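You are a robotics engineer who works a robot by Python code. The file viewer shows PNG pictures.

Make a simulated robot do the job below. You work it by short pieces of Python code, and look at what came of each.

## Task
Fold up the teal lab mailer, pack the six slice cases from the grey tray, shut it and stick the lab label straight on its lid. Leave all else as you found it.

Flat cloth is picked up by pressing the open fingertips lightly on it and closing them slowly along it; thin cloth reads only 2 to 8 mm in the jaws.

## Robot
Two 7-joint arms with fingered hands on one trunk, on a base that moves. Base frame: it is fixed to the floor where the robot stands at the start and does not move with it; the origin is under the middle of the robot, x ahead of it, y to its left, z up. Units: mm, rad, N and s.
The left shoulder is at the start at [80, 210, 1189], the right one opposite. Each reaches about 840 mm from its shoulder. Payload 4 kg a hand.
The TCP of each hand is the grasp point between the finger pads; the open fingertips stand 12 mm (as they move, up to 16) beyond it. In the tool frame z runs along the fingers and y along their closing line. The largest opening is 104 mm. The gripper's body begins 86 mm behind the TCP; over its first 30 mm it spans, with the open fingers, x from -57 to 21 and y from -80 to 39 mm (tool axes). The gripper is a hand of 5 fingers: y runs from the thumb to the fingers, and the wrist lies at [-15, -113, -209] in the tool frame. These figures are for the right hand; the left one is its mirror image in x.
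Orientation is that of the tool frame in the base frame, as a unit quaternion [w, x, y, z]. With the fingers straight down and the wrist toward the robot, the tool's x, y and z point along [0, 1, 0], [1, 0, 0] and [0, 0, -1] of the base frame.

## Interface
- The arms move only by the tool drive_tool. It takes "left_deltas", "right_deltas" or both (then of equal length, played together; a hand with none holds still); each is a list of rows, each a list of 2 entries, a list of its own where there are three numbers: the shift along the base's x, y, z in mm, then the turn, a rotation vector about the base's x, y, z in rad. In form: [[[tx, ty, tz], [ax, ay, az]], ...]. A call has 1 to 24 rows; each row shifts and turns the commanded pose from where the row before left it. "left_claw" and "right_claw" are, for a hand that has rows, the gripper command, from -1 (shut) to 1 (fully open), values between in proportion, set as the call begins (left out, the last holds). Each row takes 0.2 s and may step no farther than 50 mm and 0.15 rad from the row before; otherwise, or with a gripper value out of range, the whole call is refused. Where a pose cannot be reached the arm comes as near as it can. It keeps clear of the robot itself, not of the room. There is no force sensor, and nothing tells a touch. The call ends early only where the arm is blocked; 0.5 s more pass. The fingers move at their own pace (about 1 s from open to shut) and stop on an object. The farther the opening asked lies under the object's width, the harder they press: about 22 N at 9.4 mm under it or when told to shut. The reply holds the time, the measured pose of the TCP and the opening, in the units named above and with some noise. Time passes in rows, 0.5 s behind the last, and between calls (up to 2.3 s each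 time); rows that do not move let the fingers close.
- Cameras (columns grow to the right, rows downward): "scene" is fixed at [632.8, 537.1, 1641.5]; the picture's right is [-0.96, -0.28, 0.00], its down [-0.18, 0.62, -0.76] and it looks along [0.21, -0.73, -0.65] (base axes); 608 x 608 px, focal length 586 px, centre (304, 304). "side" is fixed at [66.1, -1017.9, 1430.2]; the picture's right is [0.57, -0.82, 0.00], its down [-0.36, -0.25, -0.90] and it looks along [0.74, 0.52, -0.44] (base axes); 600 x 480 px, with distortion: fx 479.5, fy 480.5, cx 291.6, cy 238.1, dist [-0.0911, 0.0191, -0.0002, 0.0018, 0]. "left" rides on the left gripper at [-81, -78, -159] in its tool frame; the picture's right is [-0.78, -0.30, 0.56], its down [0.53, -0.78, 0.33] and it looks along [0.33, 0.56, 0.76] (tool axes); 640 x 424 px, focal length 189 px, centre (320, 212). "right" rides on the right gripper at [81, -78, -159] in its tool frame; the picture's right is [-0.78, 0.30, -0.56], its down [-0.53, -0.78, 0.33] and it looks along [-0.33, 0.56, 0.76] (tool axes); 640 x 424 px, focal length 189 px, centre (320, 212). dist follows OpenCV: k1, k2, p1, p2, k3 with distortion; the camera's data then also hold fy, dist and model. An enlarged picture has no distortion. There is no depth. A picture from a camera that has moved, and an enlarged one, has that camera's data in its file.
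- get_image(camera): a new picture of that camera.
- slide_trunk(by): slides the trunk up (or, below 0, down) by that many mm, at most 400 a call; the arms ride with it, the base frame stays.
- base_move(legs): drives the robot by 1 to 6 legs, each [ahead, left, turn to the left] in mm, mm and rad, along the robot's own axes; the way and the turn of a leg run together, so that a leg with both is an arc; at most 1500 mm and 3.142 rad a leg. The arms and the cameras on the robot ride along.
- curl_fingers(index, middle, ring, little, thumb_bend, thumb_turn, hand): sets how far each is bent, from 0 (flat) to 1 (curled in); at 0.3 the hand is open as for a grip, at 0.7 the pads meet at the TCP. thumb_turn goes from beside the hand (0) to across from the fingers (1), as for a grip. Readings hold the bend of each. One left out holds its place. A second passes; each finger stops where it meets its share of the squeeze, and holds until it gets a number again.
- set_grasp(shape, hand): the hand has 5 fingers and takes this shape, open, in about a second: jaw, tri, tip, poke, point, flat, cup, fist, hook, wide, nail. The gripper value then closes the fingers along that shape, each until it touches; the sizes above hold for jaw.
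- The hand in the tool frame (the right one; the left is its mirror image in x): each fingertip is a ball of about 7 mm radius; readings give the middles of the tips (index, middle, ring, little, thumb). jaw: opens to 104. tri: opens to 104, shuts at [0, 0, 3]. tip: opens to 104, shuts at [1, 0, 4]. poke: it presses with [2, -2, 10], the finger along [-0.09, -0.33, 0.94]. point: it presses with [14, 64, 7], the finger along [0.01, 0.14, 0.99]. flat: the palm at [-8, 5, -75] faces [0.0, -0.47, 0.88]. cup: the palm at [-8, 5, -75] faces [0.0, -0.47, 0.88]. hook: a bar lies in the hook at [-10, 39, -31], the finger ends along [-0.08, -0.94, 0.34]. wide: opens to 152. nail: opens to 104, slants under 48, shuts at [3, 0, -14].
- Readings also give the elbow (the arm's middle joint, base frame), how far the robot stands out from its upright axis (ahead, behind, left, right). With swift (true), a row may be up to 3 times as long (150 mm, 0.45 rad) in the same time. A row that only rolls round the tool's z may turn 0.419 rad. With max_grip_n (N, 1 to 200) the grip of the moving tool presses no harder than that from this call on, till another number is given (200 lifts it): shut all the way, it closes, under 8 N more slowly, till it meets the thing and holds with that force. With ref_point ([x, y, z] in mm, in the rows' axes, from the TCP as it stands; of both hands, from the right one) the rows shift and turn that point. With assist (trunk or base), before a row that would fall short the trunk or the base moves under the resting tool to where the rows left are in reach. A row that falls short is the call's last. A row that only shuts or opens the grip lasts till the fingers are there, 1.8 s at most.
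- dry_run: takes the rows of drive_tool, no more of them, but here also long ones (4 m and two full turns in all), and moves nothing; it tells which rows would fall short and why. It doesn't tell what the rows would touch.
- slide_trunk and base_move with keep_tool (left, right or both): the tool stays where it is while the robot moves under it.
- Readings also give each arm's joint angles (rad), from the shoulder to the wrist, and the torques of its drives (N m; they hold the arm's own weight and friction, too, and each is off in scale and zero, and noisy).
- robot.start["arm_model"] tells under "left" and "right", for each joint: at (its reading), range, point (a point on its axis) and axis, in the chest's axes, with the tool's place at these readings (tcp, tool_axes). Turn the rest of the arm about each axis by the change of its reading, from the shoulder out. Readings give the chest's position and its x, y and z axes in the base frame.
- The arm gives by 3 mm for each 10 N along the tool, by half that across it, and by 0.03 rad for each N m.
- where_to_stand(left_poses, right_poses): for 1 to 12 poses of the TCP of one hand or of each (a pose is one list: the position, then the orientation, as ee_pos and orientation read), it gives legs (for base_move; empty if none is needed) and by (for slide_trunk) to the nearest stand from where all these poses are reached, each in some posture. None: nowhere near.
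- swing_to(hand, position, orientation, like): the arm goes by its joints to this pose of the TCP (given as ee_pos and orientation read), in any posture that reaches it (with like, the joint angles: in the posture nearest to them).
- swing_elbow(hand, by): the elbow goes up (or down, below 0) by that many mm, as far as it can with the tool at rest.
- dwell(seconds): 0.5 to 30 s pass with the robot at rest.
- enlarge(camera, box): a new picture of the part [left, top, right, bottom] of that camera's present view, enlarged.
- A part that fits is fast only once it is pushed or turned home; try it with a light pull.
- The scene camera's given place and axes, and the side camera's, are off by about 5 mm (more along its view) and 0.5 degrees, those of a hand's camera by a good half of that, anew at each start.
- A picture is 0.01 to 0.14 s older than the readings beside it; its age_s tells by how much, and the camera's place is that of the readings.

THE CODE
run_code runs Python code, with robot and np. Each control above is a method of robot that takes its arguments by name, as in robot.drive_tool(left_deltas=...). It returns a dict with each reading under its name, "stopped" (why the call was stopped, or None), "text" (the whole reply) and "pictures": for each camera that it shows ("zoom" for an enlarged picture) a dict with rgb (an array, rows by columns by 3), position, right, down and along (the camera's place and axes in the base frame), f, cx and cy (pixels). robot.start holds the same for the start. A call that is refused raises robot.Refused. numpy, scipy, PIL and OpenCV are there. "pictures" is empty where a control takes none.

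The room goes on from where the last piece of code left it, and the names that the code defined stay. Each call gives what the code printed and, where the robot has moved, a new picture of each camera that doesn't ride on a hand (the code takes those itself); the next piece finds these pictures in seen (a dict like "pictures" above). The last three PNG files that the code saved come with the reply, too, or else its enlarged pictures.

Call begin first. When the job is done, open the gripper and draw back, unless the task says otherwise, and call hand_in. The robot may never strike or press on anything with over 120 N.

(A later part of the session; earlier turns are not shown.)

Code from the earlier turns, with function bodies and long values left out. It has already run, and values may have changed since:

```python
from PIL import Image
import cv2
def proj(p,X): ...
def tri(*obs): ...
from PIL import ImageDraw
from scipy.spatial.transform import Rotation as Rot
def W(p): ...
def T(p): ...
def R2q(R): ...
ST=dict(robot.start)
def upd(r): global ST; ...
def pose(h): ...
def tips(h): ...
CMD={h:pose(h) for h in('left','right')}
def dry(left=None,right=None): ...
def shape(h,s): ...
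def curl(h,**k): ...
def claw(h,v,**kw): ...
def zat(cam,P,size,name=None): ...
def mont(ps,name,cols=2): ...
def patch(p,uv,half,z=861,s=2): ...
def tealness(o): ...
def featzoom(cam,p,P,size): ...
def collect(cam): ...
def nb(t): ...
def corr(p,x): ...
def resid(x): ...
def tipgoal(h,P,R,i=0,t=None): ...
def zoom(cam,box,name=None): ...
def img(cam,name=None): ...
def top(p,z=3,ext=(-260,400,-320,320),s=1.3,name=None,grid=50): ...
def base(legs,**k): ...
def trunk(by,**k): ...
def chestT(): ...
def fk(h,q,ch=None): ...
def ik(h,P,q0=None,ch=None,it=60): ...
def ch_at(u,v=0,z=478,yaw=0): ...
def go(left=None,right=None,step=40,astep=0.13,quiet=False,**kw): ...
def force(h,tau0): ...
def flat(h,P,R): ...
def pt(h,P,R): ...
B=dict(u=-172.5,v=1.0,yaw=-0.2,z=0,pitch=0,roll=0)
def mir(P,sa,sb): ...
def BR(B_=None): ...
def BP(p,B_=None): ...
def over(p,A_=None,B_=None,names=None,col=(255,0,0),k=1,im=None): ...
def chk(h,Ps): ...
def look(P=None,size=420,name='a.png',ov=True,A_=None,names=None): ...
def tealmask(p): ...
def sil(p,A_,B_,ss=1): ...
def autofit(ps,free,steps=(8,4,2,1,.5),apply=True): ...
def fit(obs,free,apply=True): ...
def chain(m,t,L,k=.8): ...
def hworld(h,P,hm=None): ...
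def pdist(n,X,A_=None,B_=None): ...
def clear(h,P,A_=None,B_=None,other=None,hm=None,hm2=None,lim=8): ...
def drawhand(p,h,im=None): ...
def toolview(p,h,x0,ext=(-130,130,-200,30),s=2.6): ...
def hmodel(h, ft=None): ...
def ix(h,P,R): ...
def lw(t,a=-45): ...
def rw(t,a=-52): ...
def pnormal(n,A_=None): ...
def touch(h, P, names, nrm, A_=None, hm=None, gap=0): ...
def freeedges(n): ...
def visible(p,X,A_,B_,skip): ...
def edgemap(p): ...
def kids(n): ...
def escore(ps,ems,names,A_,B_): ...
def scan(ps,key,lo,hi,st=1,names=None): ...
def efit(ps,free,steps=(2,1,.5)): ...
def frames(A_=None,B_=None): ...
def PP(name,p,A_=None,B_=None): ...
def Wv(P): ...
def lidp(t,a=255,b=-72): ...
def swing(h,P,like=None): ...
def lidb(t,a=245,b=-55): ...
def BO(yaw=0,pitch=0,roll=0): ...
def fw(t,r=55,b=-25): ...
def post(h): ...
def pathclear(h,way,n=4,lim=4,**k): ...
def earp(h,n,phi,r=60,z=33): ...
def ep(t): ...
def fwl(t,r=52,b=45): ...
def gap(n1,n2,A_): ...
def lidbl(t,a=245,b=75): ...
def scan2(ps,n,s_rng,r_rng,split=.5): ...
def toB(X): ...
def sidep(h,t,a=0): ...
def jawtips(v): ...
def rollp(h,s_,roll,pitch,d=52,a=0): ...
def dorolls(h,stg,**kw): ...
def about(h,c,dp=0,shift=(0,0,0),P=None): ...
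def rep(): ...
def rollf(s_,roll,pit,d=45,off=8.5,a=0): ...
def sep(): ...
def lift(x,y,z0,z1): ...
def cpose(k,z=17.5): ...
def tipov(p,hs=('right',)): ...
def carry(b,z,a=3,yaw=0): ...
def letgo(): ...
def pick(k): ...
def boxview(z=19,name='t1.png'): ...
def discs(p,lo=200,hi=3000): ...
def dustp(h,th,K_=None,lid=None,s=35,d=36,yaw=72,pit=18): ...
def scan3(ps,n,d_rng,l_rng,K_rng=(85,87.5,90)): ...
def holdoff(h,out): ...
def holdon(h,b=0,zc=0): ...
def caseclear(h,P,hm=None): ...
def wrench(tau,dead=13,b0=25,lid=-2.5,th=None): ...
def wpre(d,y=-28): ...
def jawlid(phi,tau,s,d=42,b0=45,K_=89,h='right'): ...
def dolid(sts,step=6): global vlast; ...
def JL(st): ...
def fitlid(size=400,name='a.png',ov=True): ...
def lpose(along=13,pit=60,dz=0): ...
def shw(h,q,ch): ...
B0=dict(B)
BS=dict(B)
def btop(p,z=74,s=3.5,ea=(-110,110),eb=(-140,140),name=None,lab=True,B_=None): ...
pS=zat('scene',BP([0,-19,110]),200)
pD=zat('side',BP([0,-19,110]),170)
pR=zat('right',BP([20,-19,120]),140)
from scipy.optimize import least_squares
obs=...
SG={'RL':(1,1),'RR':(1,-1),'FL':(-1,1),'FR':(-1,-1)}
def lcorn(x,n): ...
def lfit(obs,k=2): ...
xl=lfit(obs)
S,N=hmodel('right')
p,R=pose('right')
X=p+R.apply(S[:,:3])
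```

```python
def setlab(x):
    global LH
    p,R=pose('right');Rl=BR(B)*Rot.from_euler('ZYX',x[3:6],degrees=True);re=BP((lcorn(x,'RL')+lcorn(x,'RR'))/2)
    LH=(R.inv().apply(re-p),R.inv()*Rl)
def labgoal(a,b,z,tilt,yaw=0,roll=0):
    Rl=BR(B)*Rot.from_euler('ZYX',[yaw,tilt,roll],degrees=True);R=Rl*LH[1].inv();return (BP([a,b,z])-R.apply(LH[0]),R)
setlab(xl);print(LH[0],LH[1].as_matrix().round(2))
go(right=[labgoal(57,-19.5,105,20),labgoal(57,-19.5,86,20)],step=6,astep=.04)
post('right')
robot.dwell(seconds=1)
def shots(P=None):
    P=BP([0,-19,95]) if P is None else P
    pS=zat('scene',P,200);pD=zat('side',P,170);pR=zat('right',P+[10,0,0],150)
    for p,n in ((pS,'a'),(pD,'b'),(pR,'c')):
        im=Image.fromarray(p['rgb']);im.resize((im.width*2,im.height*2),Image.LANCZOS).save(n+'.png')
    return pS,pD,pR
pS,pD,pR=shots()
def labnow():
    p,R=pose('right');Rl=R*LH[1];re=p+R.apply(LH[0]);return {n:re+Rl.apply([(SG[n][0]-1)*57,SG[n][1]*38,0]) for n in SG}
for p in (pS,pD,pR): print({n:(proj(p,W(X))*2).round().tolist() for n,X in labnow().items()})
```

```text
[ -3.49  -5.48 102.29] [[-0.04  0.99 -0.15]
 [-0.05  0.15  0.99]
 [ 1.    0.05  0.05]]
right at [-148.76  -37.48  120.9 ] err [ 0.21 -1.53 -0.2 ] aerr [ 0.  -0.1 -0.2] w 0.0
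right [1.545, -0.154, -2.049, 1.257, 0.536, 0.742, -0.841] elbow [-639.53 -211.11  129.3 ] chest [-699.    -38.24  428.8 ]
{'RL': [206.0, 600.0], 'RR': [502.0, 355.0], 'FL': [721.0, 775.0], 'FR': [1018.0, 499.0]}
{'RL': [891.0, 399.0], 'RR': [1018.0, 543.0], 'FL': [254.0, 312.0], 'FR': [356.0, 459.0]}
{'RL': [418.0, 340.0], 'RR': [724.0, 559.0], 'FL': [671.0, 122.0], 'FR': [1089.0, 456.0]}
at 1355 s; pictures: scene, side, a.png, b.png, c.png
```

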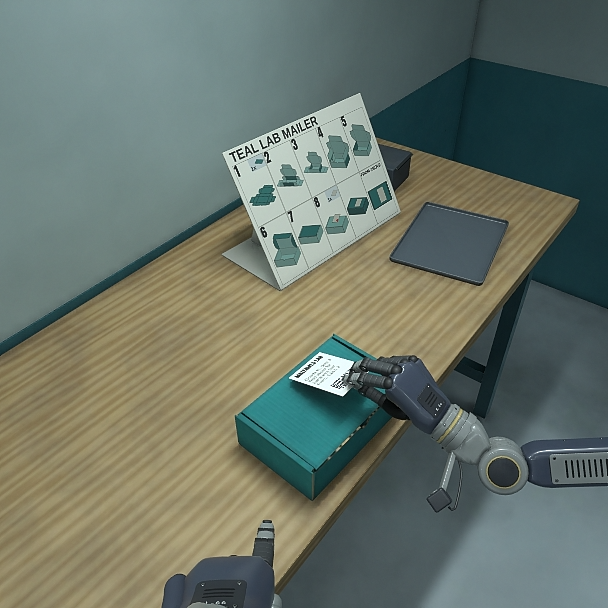

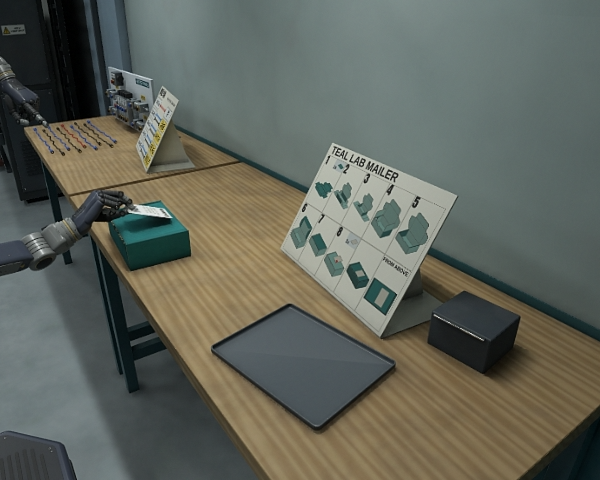

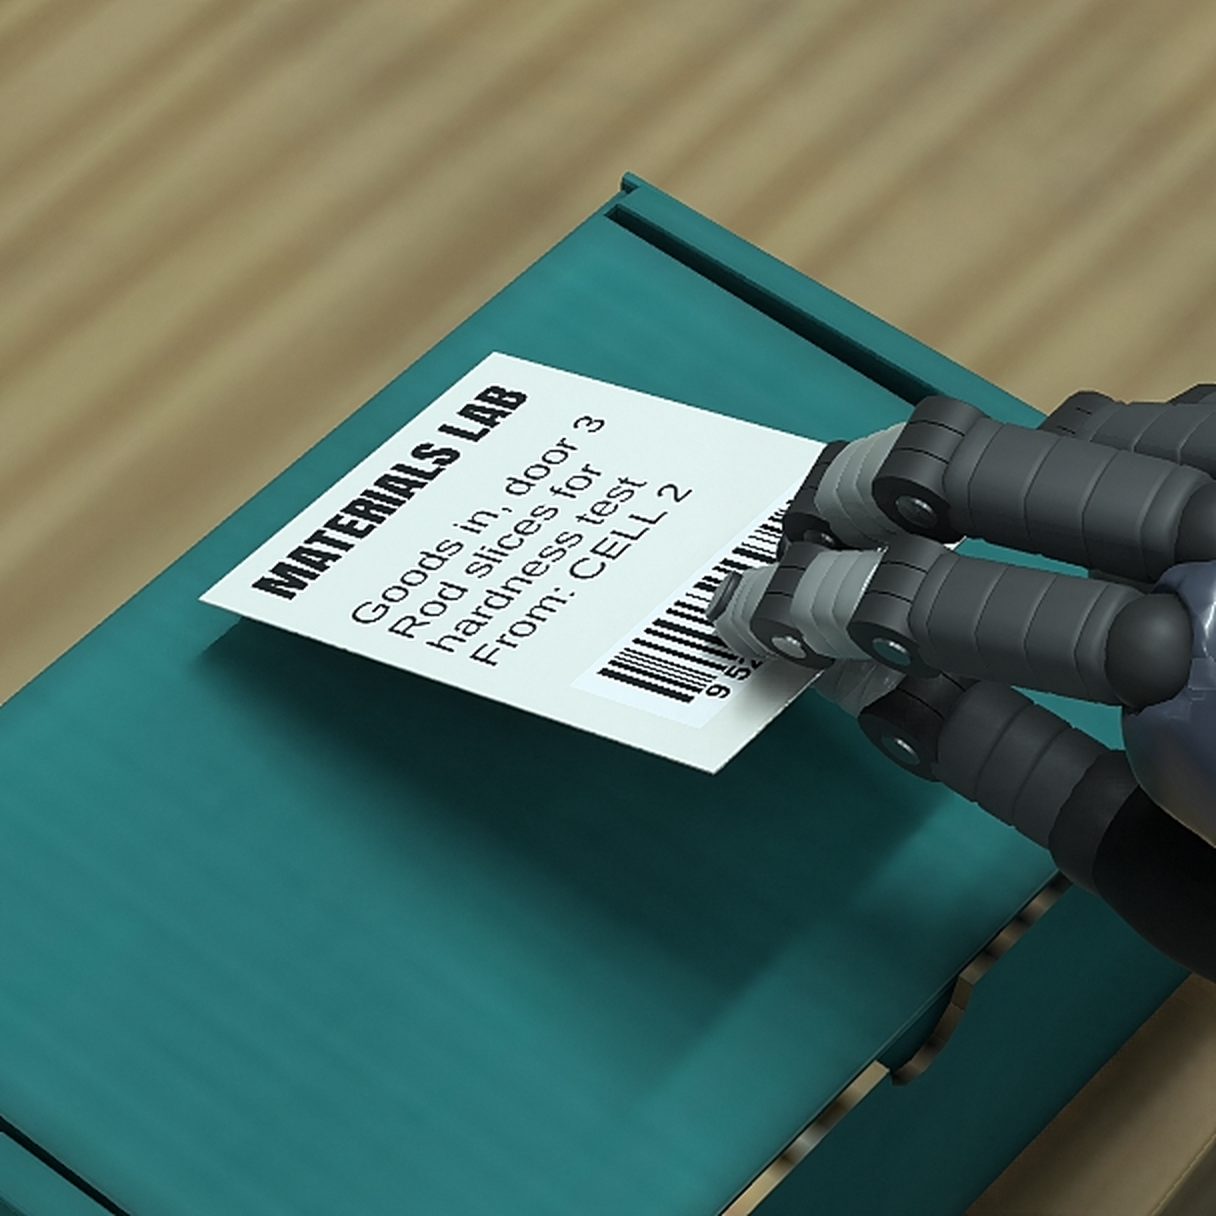

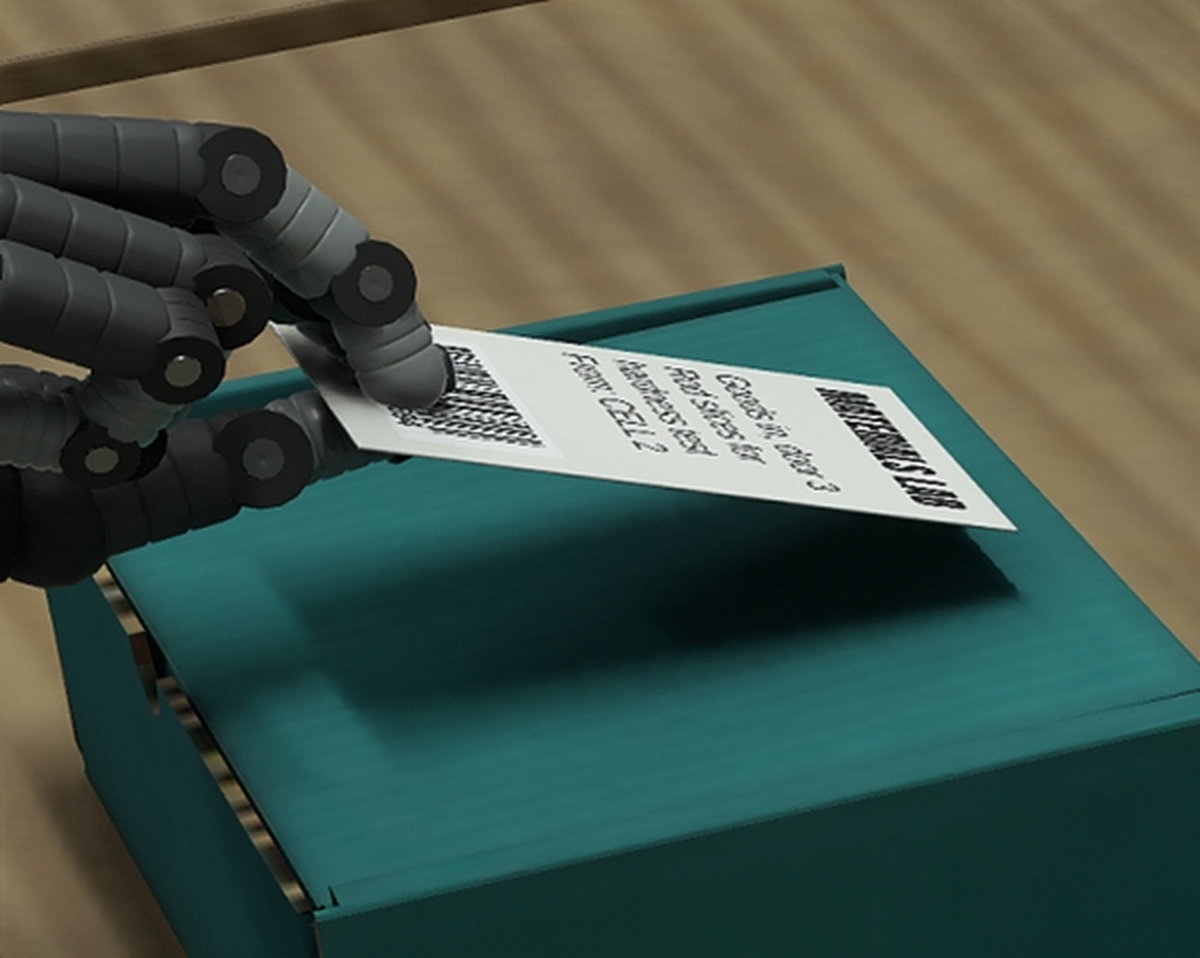

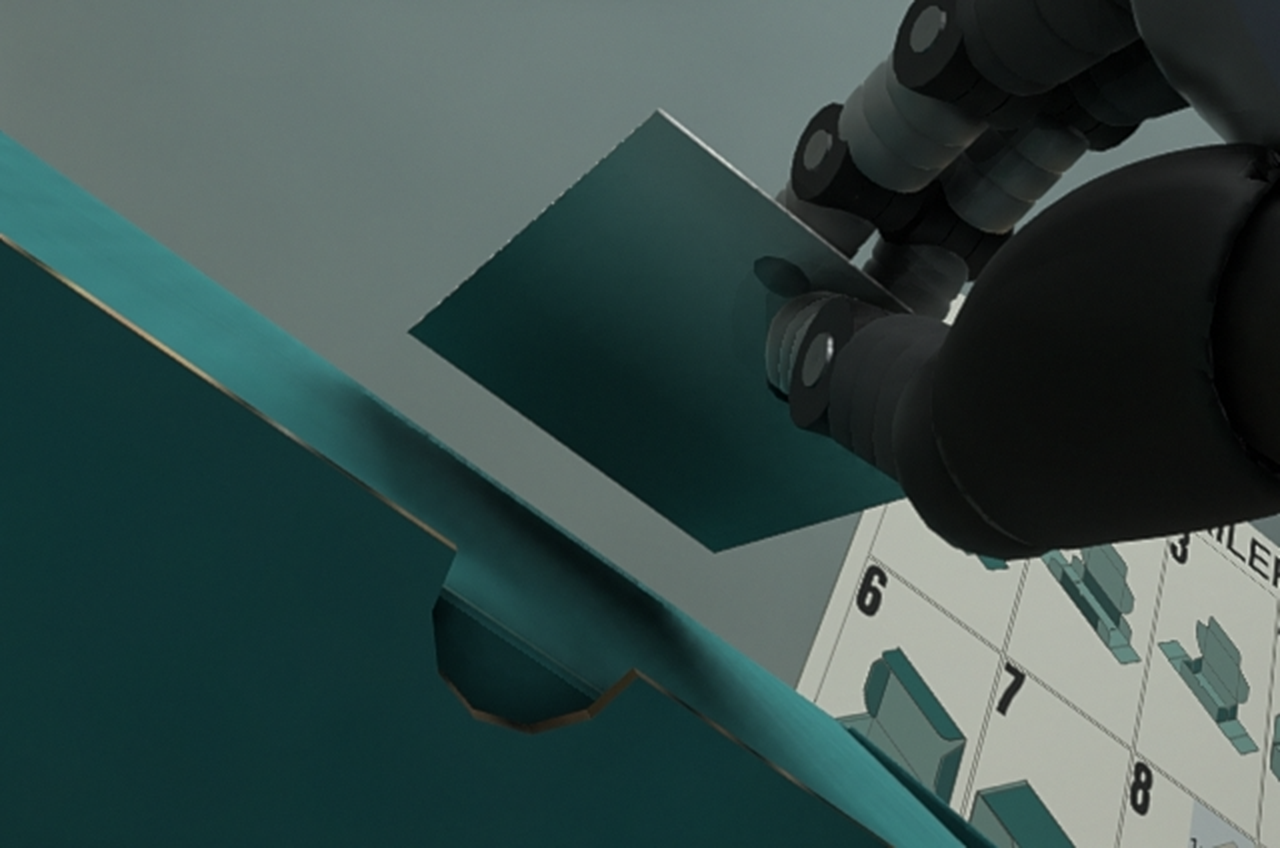

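```python
obs=[(pS,'RL',198,599),(pS,'RR',495,351),(pS,'FL',715,772),(pD,'RL',891,387),(pD,'RR',1017,530),(pD,'FR',357,447),(pR,'FL',658,109),(pR,'RL',407,331),(pR,'RR',715,553)]
xl=lfit(obs)
for n in SG: print(n,lcorn(xl,n))
setlab(xl);print(LH[0])
q=None
PLs=[ix('left',BP([48,150,230]),BO(-60,-12)),ix('left',BP([48,20,150]),BO(-65,-18)),ix('left',BP([48,-19.5,84]),BO(-65,-18))]
chk('left',PLs)
dry(left=PLs)
print(ST['left_fingertips'])
```

```text
[  4.5 -19.4 106.3  -0.1  20.   -0.1 114.1  76.2] [-0.5  0.5 -0.6  0.6 -0.6  0.5 -0.1  0.8  0.3  0.6  0.   0.2  0.7 -0.2  1.1 -0.2  0.8 -0.8 -0.1  0.4]
RL [58.15 18.6  86.74]
RR [ 58.   -57.57  86.81]
FL [-49.08  18.85 125.84]
FR [-49.23 -57.33 125.91]
[ -1.78  -4.19 102.81]
left [(0, 0), (0, 0), (0, 0)] [ 0.23  1.26 -1.3   0.72 -1.75  1.27  2.37]
every row is in reach
left fingertips at the last pose, as now bent (base frame): [[807.0, -89.0, 945.0], [829.0, 2.0, 1007.0], [844.0, 3.0, 1013.0], [856.0, 2.0, 1016.0], [802.0, -25.0, 966.0]]
[[-11.4, 99.0, -28.1], [10.6, -6.6, -57.6], [25.7, -9.4, -63.1], [37.3, -9.4, -66.3], [-16.8, 30.9, -26.5]]
at 1355 s; pictures: scene, side
```

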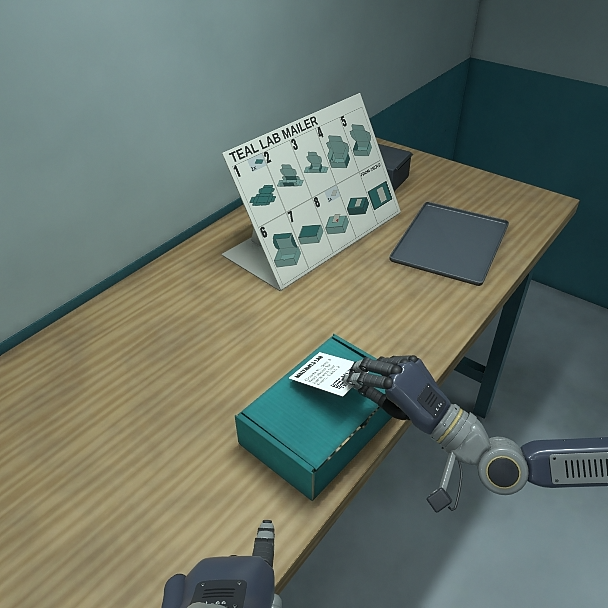

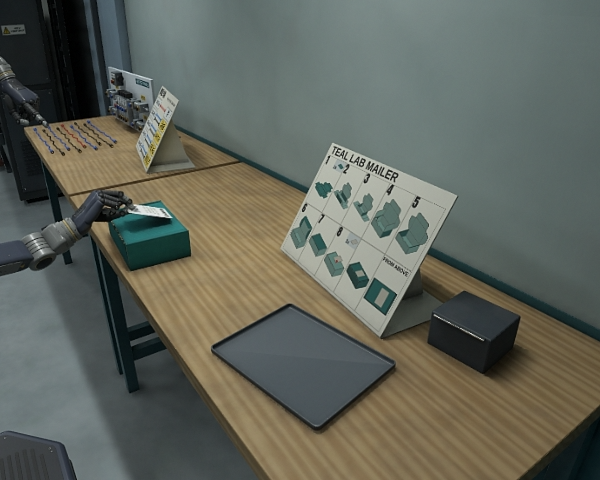

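```python
pc,Rc=CMD['right']
go(right=(pc+BR(B).apply([-0.7,0,-8]),Rc),step=2)
go(right=(pc+BR(B).apply([-0.7,0,-11.3]),Rc),step=1)
robot.dwell(seconds=1)
pS,pD,pR=shots()
for p in (pS,pD,pR): print({n:(proj(p,W(X))*2).round().tolist() for n,X in labnow().items()})
print({n:toB(X) for n,X in labnow().items()})
```

```text
right at [-148.86  -36.66  113.7 ] err [ 0.81 -0.75  0.6 ] aerr [ 0.1 -0.2 -0.1] w 0.0
right at [-148.9  -37.1  111. ] err [ 0.77 -1.2   1.2 ] aerr [ 0.  -0.1 -0.2] w 0.0
{'RL': [196.0, 644.0], 'RR': [490.0, 397.0], 'FL': [708.0, 819.0], 'FR': [1003.0, 542.0]}
{'RL': [895.0, 441.0], 'RR': [1024.0, 585.0], 'FL': [263.0, 355.0], 'FR': [365.0, 503.0]}
{'RL': [376.0, 378.0], 'RR': [682.0, 598.0], 'FL': [625.0, 151.0], 'FR': [1044.0, 486.0]}
{'RL': array([57.99, 18.88, 76.84]), 'RR': array([ 57.84, -57.12,  76.91]), 'FL': array([-49.11,  19.12, 115.89]), 'FR': array([-49.26, -56.88, 115.96])}
at 1358 s; pictures: scene, side, a.png, b.png, c.png
```

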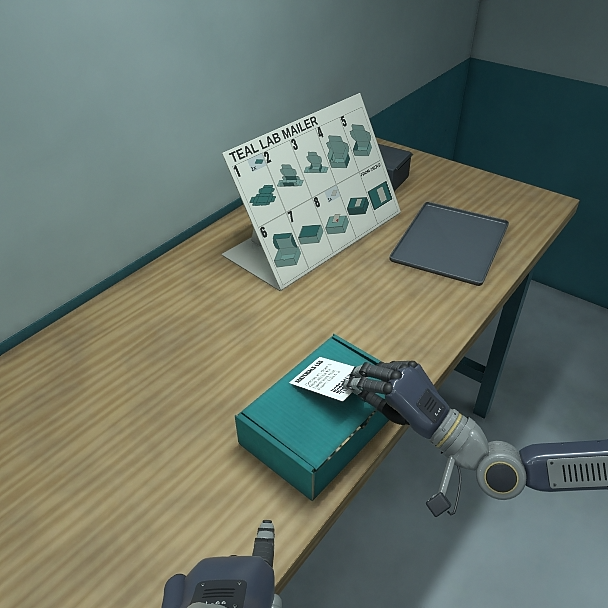

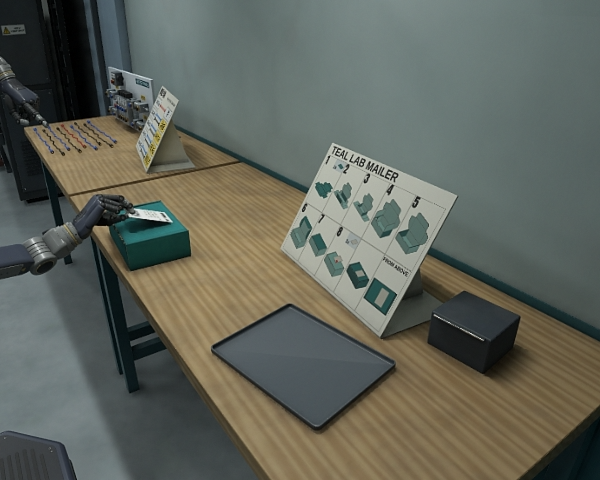

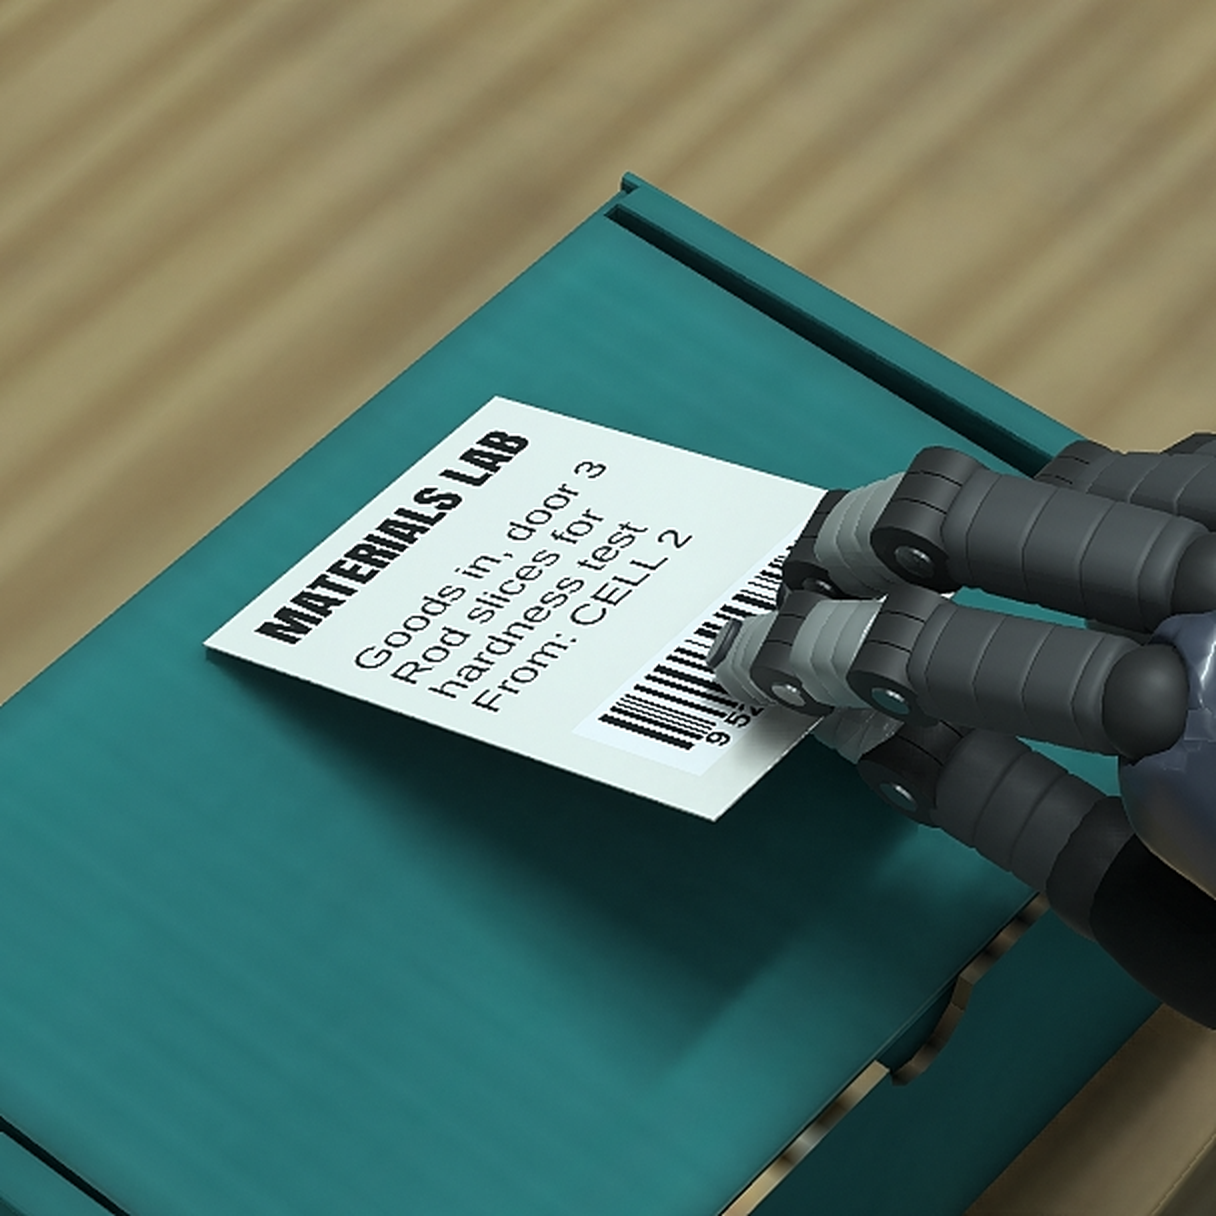

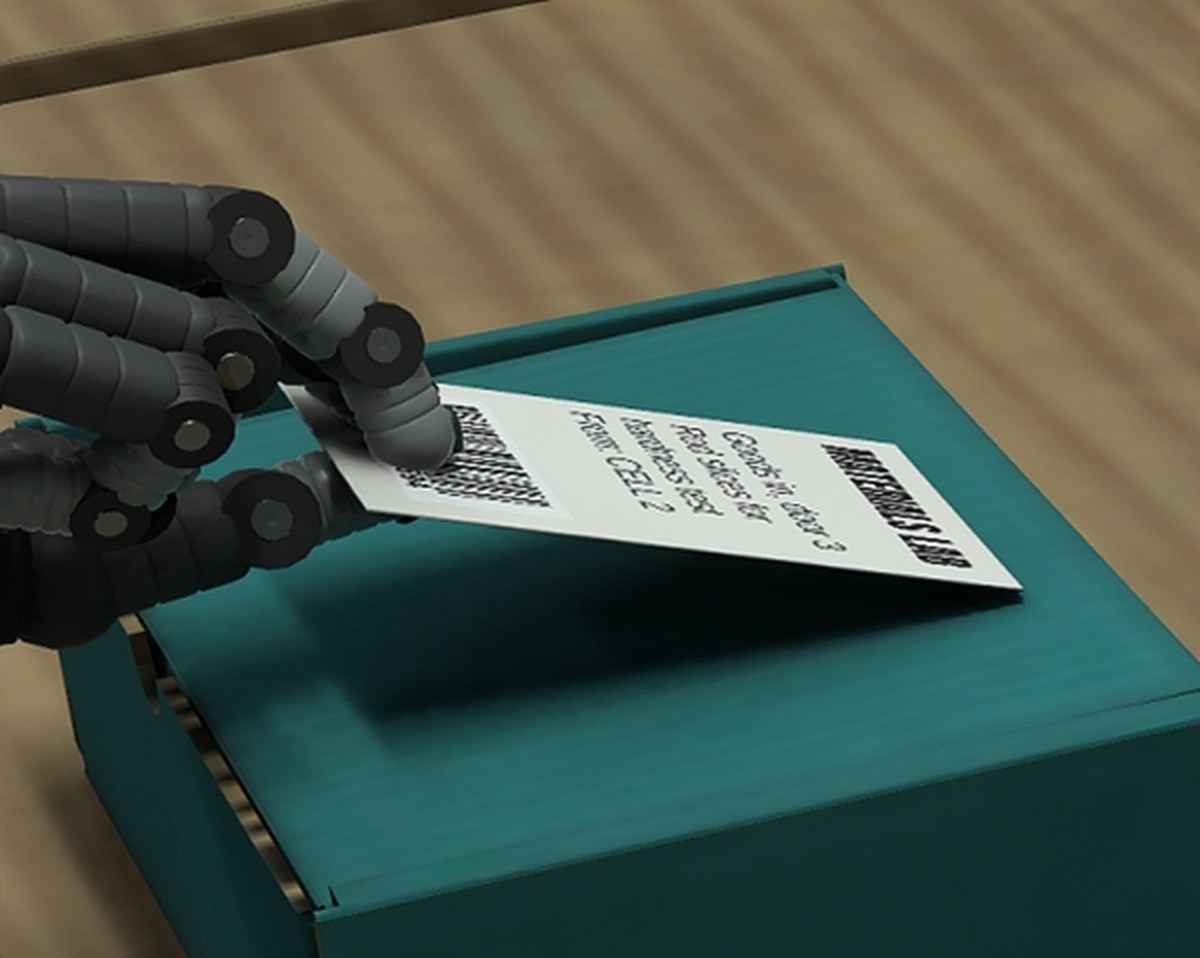

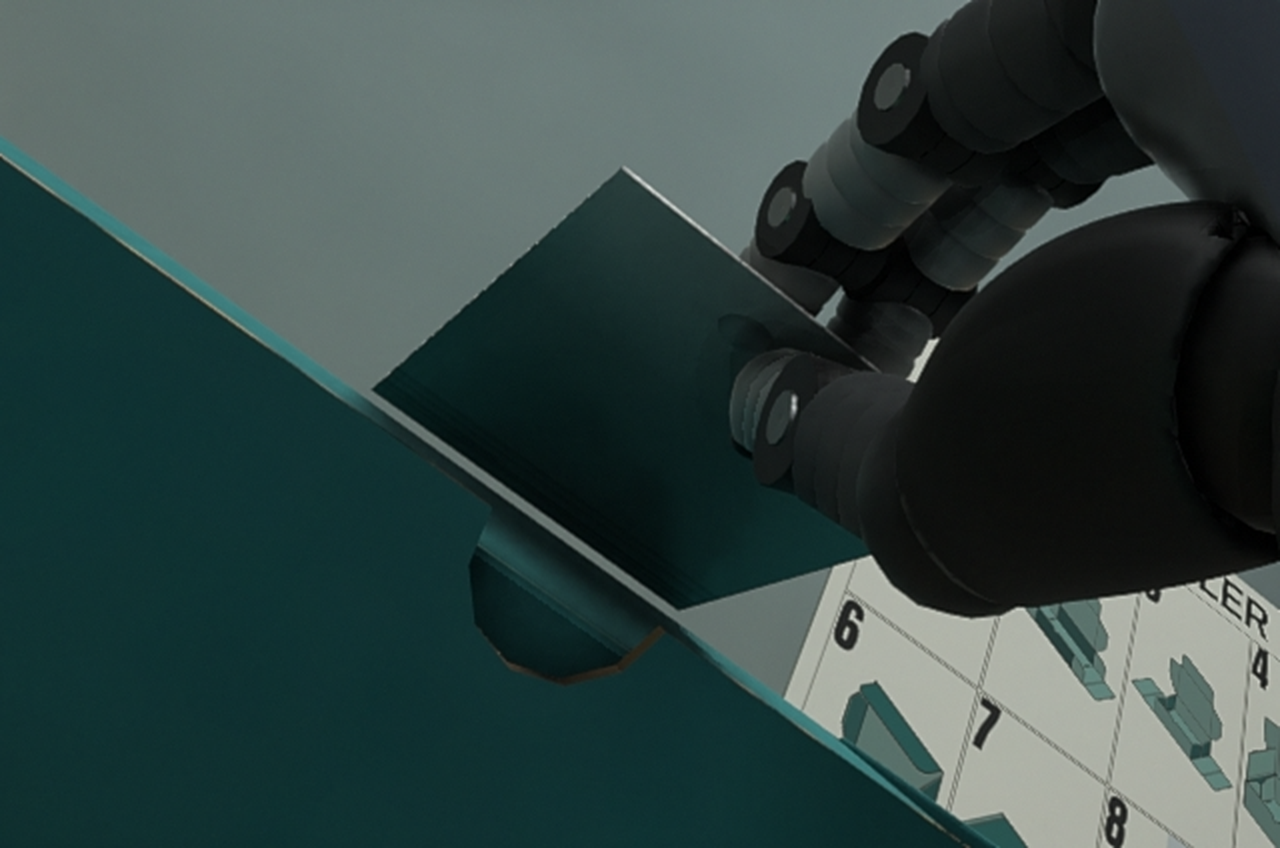

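```python
pc,Rc=CMD['right']
re=pc+Rc.apply(LH[0]);dR=BR(B)*Rot.from_euler('y',-2,degrees=True)*BR(B).inv()
Rn=dR*Rc;pn=re+BR(B).apply([-0.3,0,-2.5])-Rn.apply(LH[0])
go(right=(pn,Rn),step=1.5)
print({n:toB(X) for n,X in labnow().items()})
RLf=BO(-65,-18)
go(left=[ix('left',BP([48,150,230]),BO(-60,-12)),ix('left',BP([49,20,150]),RLf),ix('left',BP([49,-19.5,100]),RLf)],step=25)
print(toB(tips('left')[0]),toB(tips('left')[4]));post('left')
pS,pD,pR=shots()
pL=zat('left',BP([20,-19,85]),200);pL0=img('left')
mont([tipov(pS,('left',)),tipov(pD,('left',)),tipov(pL,('left',)),pR['rgb']],'a.png')
Image.fromarray(pL['rgb']).resize((1280,848),Image.LANCZOS).save('c.png')
```

```text
right at [-150.58  -37.75  105.4 ] err [ 0.52 -1.93  1.51] aerr [-0.2  0.3 -0.1] w 0.0
{'RL': array([57.14, 18.29, 73.77]), 'RR': array([ 57.23, -57.71,  74.22]), 'FL': array([-51.01,  18.37, 109.81]), 'FR': array([-50.92, -57.63, 110.26])}
left at [-84.38  55.45 105.7 ] err [ 1.4  -0.09 -0.19] aerr [0.  0.1 0.3] w 52.6
[ 53.07 -22.52 101.75] [ 20.34  34.17 121.35]
left [0.253, 1.279, -1.286, 0.771, -1.754, 1.302, 2.403] elbow [-347.29  255.77  337.9 ] chest [-697.23  -38.96  430.7 ]
at 1364 s; pictures: scene, side, b.png, a.png, c.png
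```

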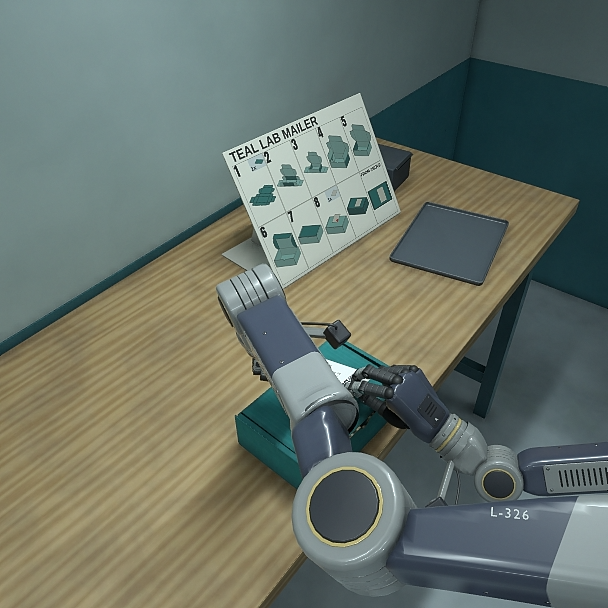

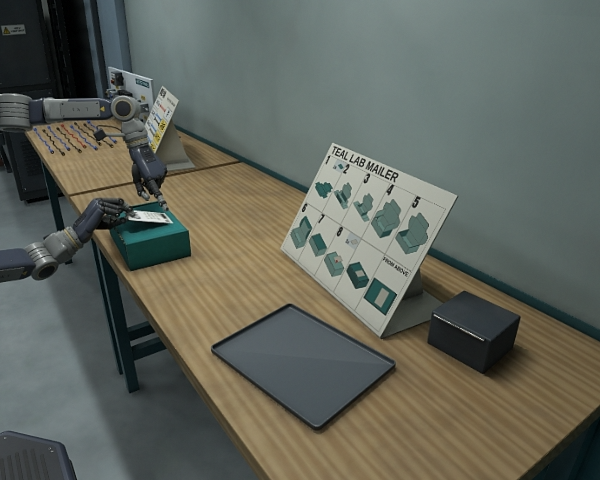

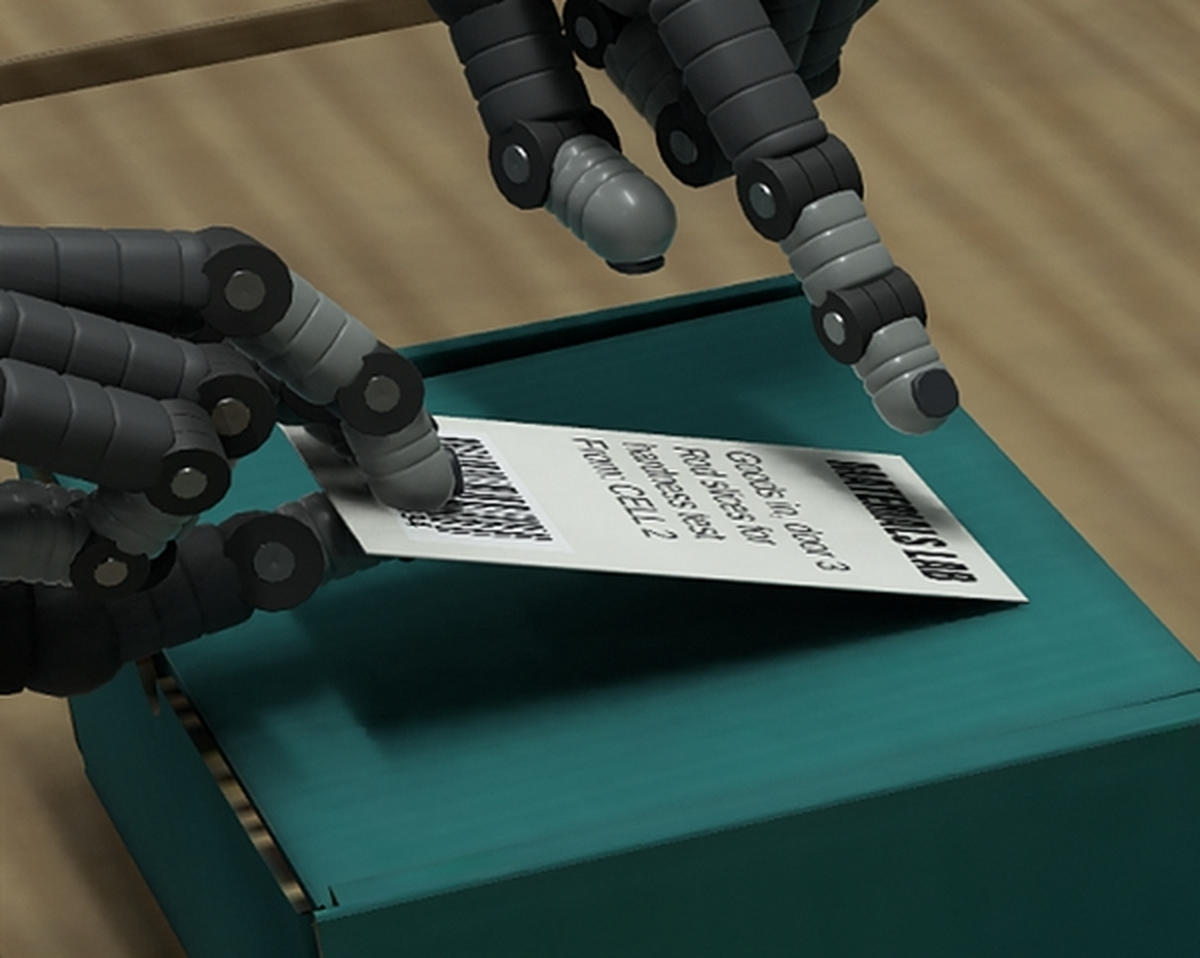

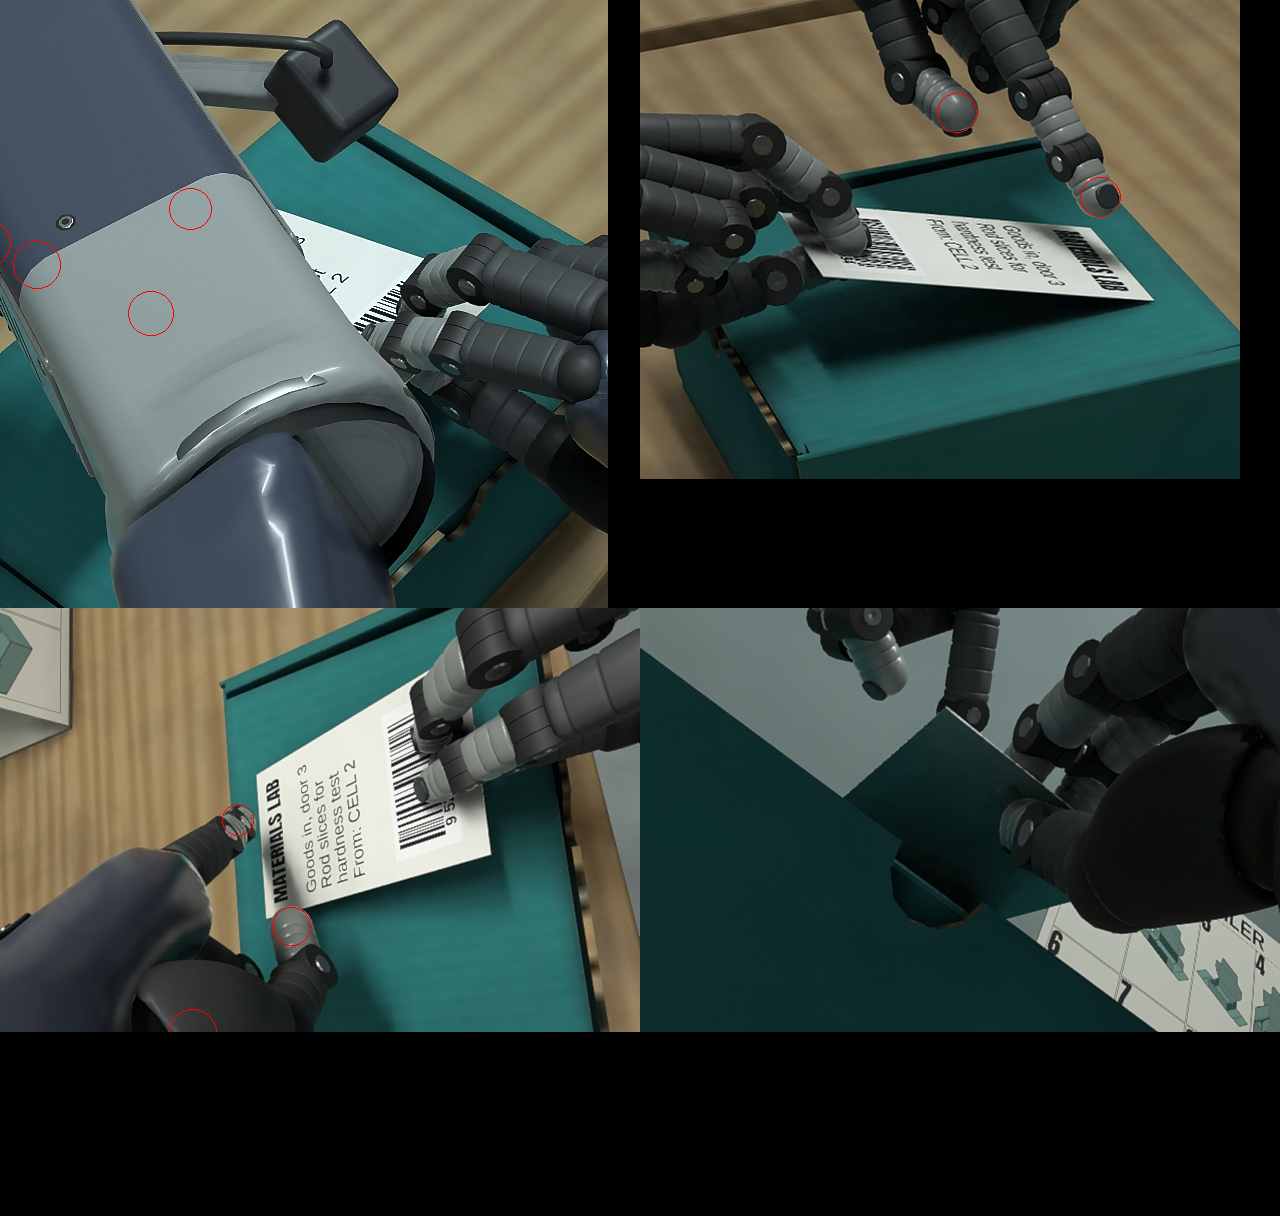

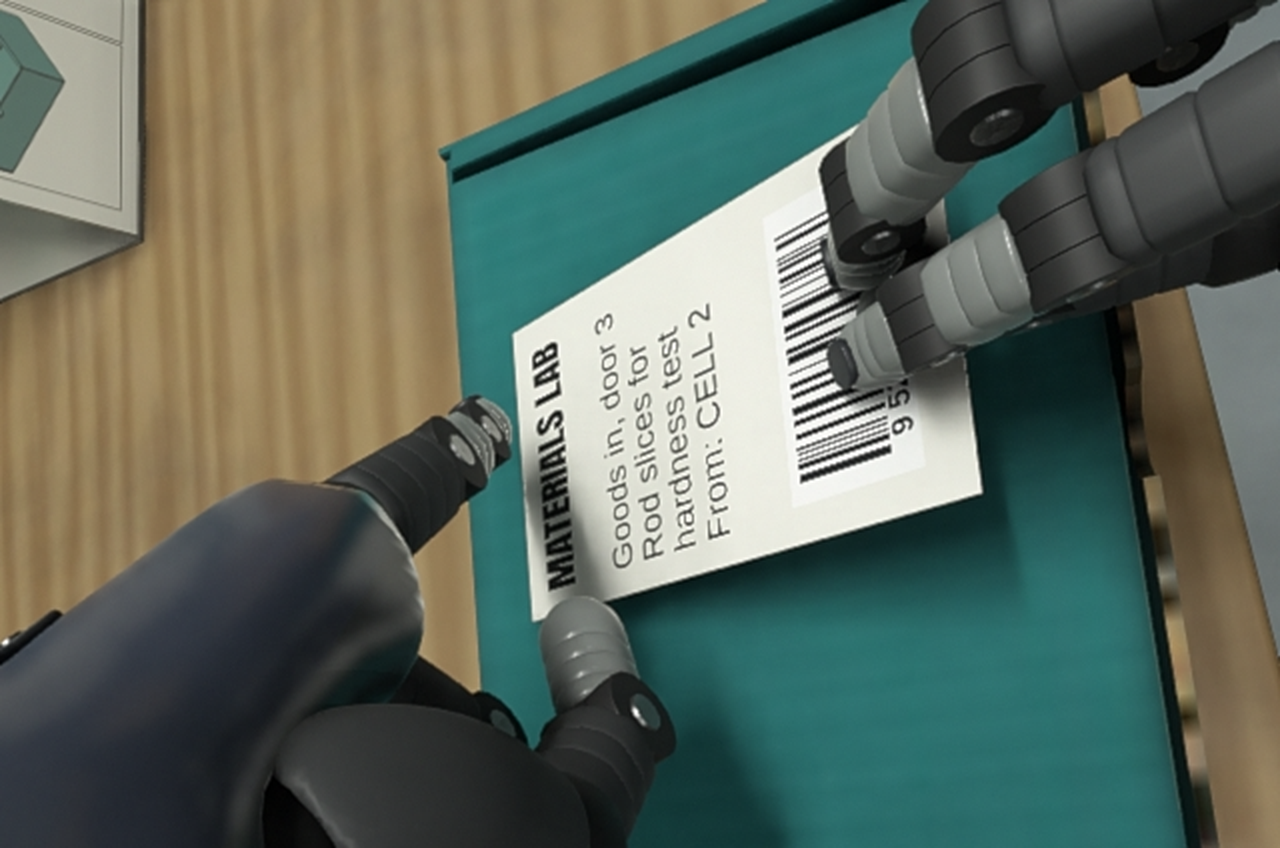

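```python
X,e=tri((pD,912/2,397/2),(pL,482/2,421/2));Xb=toB(T(X));print(Xb,e)
pc,Rc=CMD['left']
d0=np.array([49,-19.5,0])-Xb*[1,1,0]
go(left=(pc+BR(B).apply(d0+[0,0,90-Xb[2]]),Rc),step=4)
tau0=np.mean([upd(robot.dwell(seconds=.5))['left_joint torques'] for _ in range(2)],0)
for z in (86,84,82,80.5):
    go(left=(pc+BR(B).apply(d0+[0,0,z-Xb[2]]),Rc),step=1.5,quiet=True)
    print(z,toB(tips('left')[0]),ST['left_bend'][0],force('left',tau0).round(1))
def shots2(P=None):
    P=BP([0,-19,95]) if P is None else P
    pD=zat('side',P,170);pR=zat('right',P+[10,0,0],170);pL=zat('left',BP([10,-19,80]),200)
    for p,n in ((pL,'a'),(pD,'b'),(pR,'c')):
        im=Image.fromarray(p['rgb']);im.resize((im.width*2,im.height*2),Image.LANCZOS).save(n+'.png')
    return pL,pD,pR
pL,pD,pR=shots2()
```

```text
[ 51.54 -22.71 101.7 ] [0.1, 0.1]
left at [-87.65  59.23  93.2 ] err [ 0.46  0.33 -0.99] aerr [-0.1  0.1  0.2] w 52.6
86 [ 48.89 -18.92  86.66] 0.0 [ 0.4 -0.1 -0.4]
84 [ 48.22 -18.22  85.55] 0.0 [0.2 0.1 0.7]
82 [ 47.89 -21.98  83.15] 0.0 [ 1.5 -0.1  0. ]
80.5 [ 49.18 -20.47  82.12] 0.0 [ 0.7 -0.4  2.8]
at 1370 s; pictures: scene, side, a.png, b.png, c.png
```

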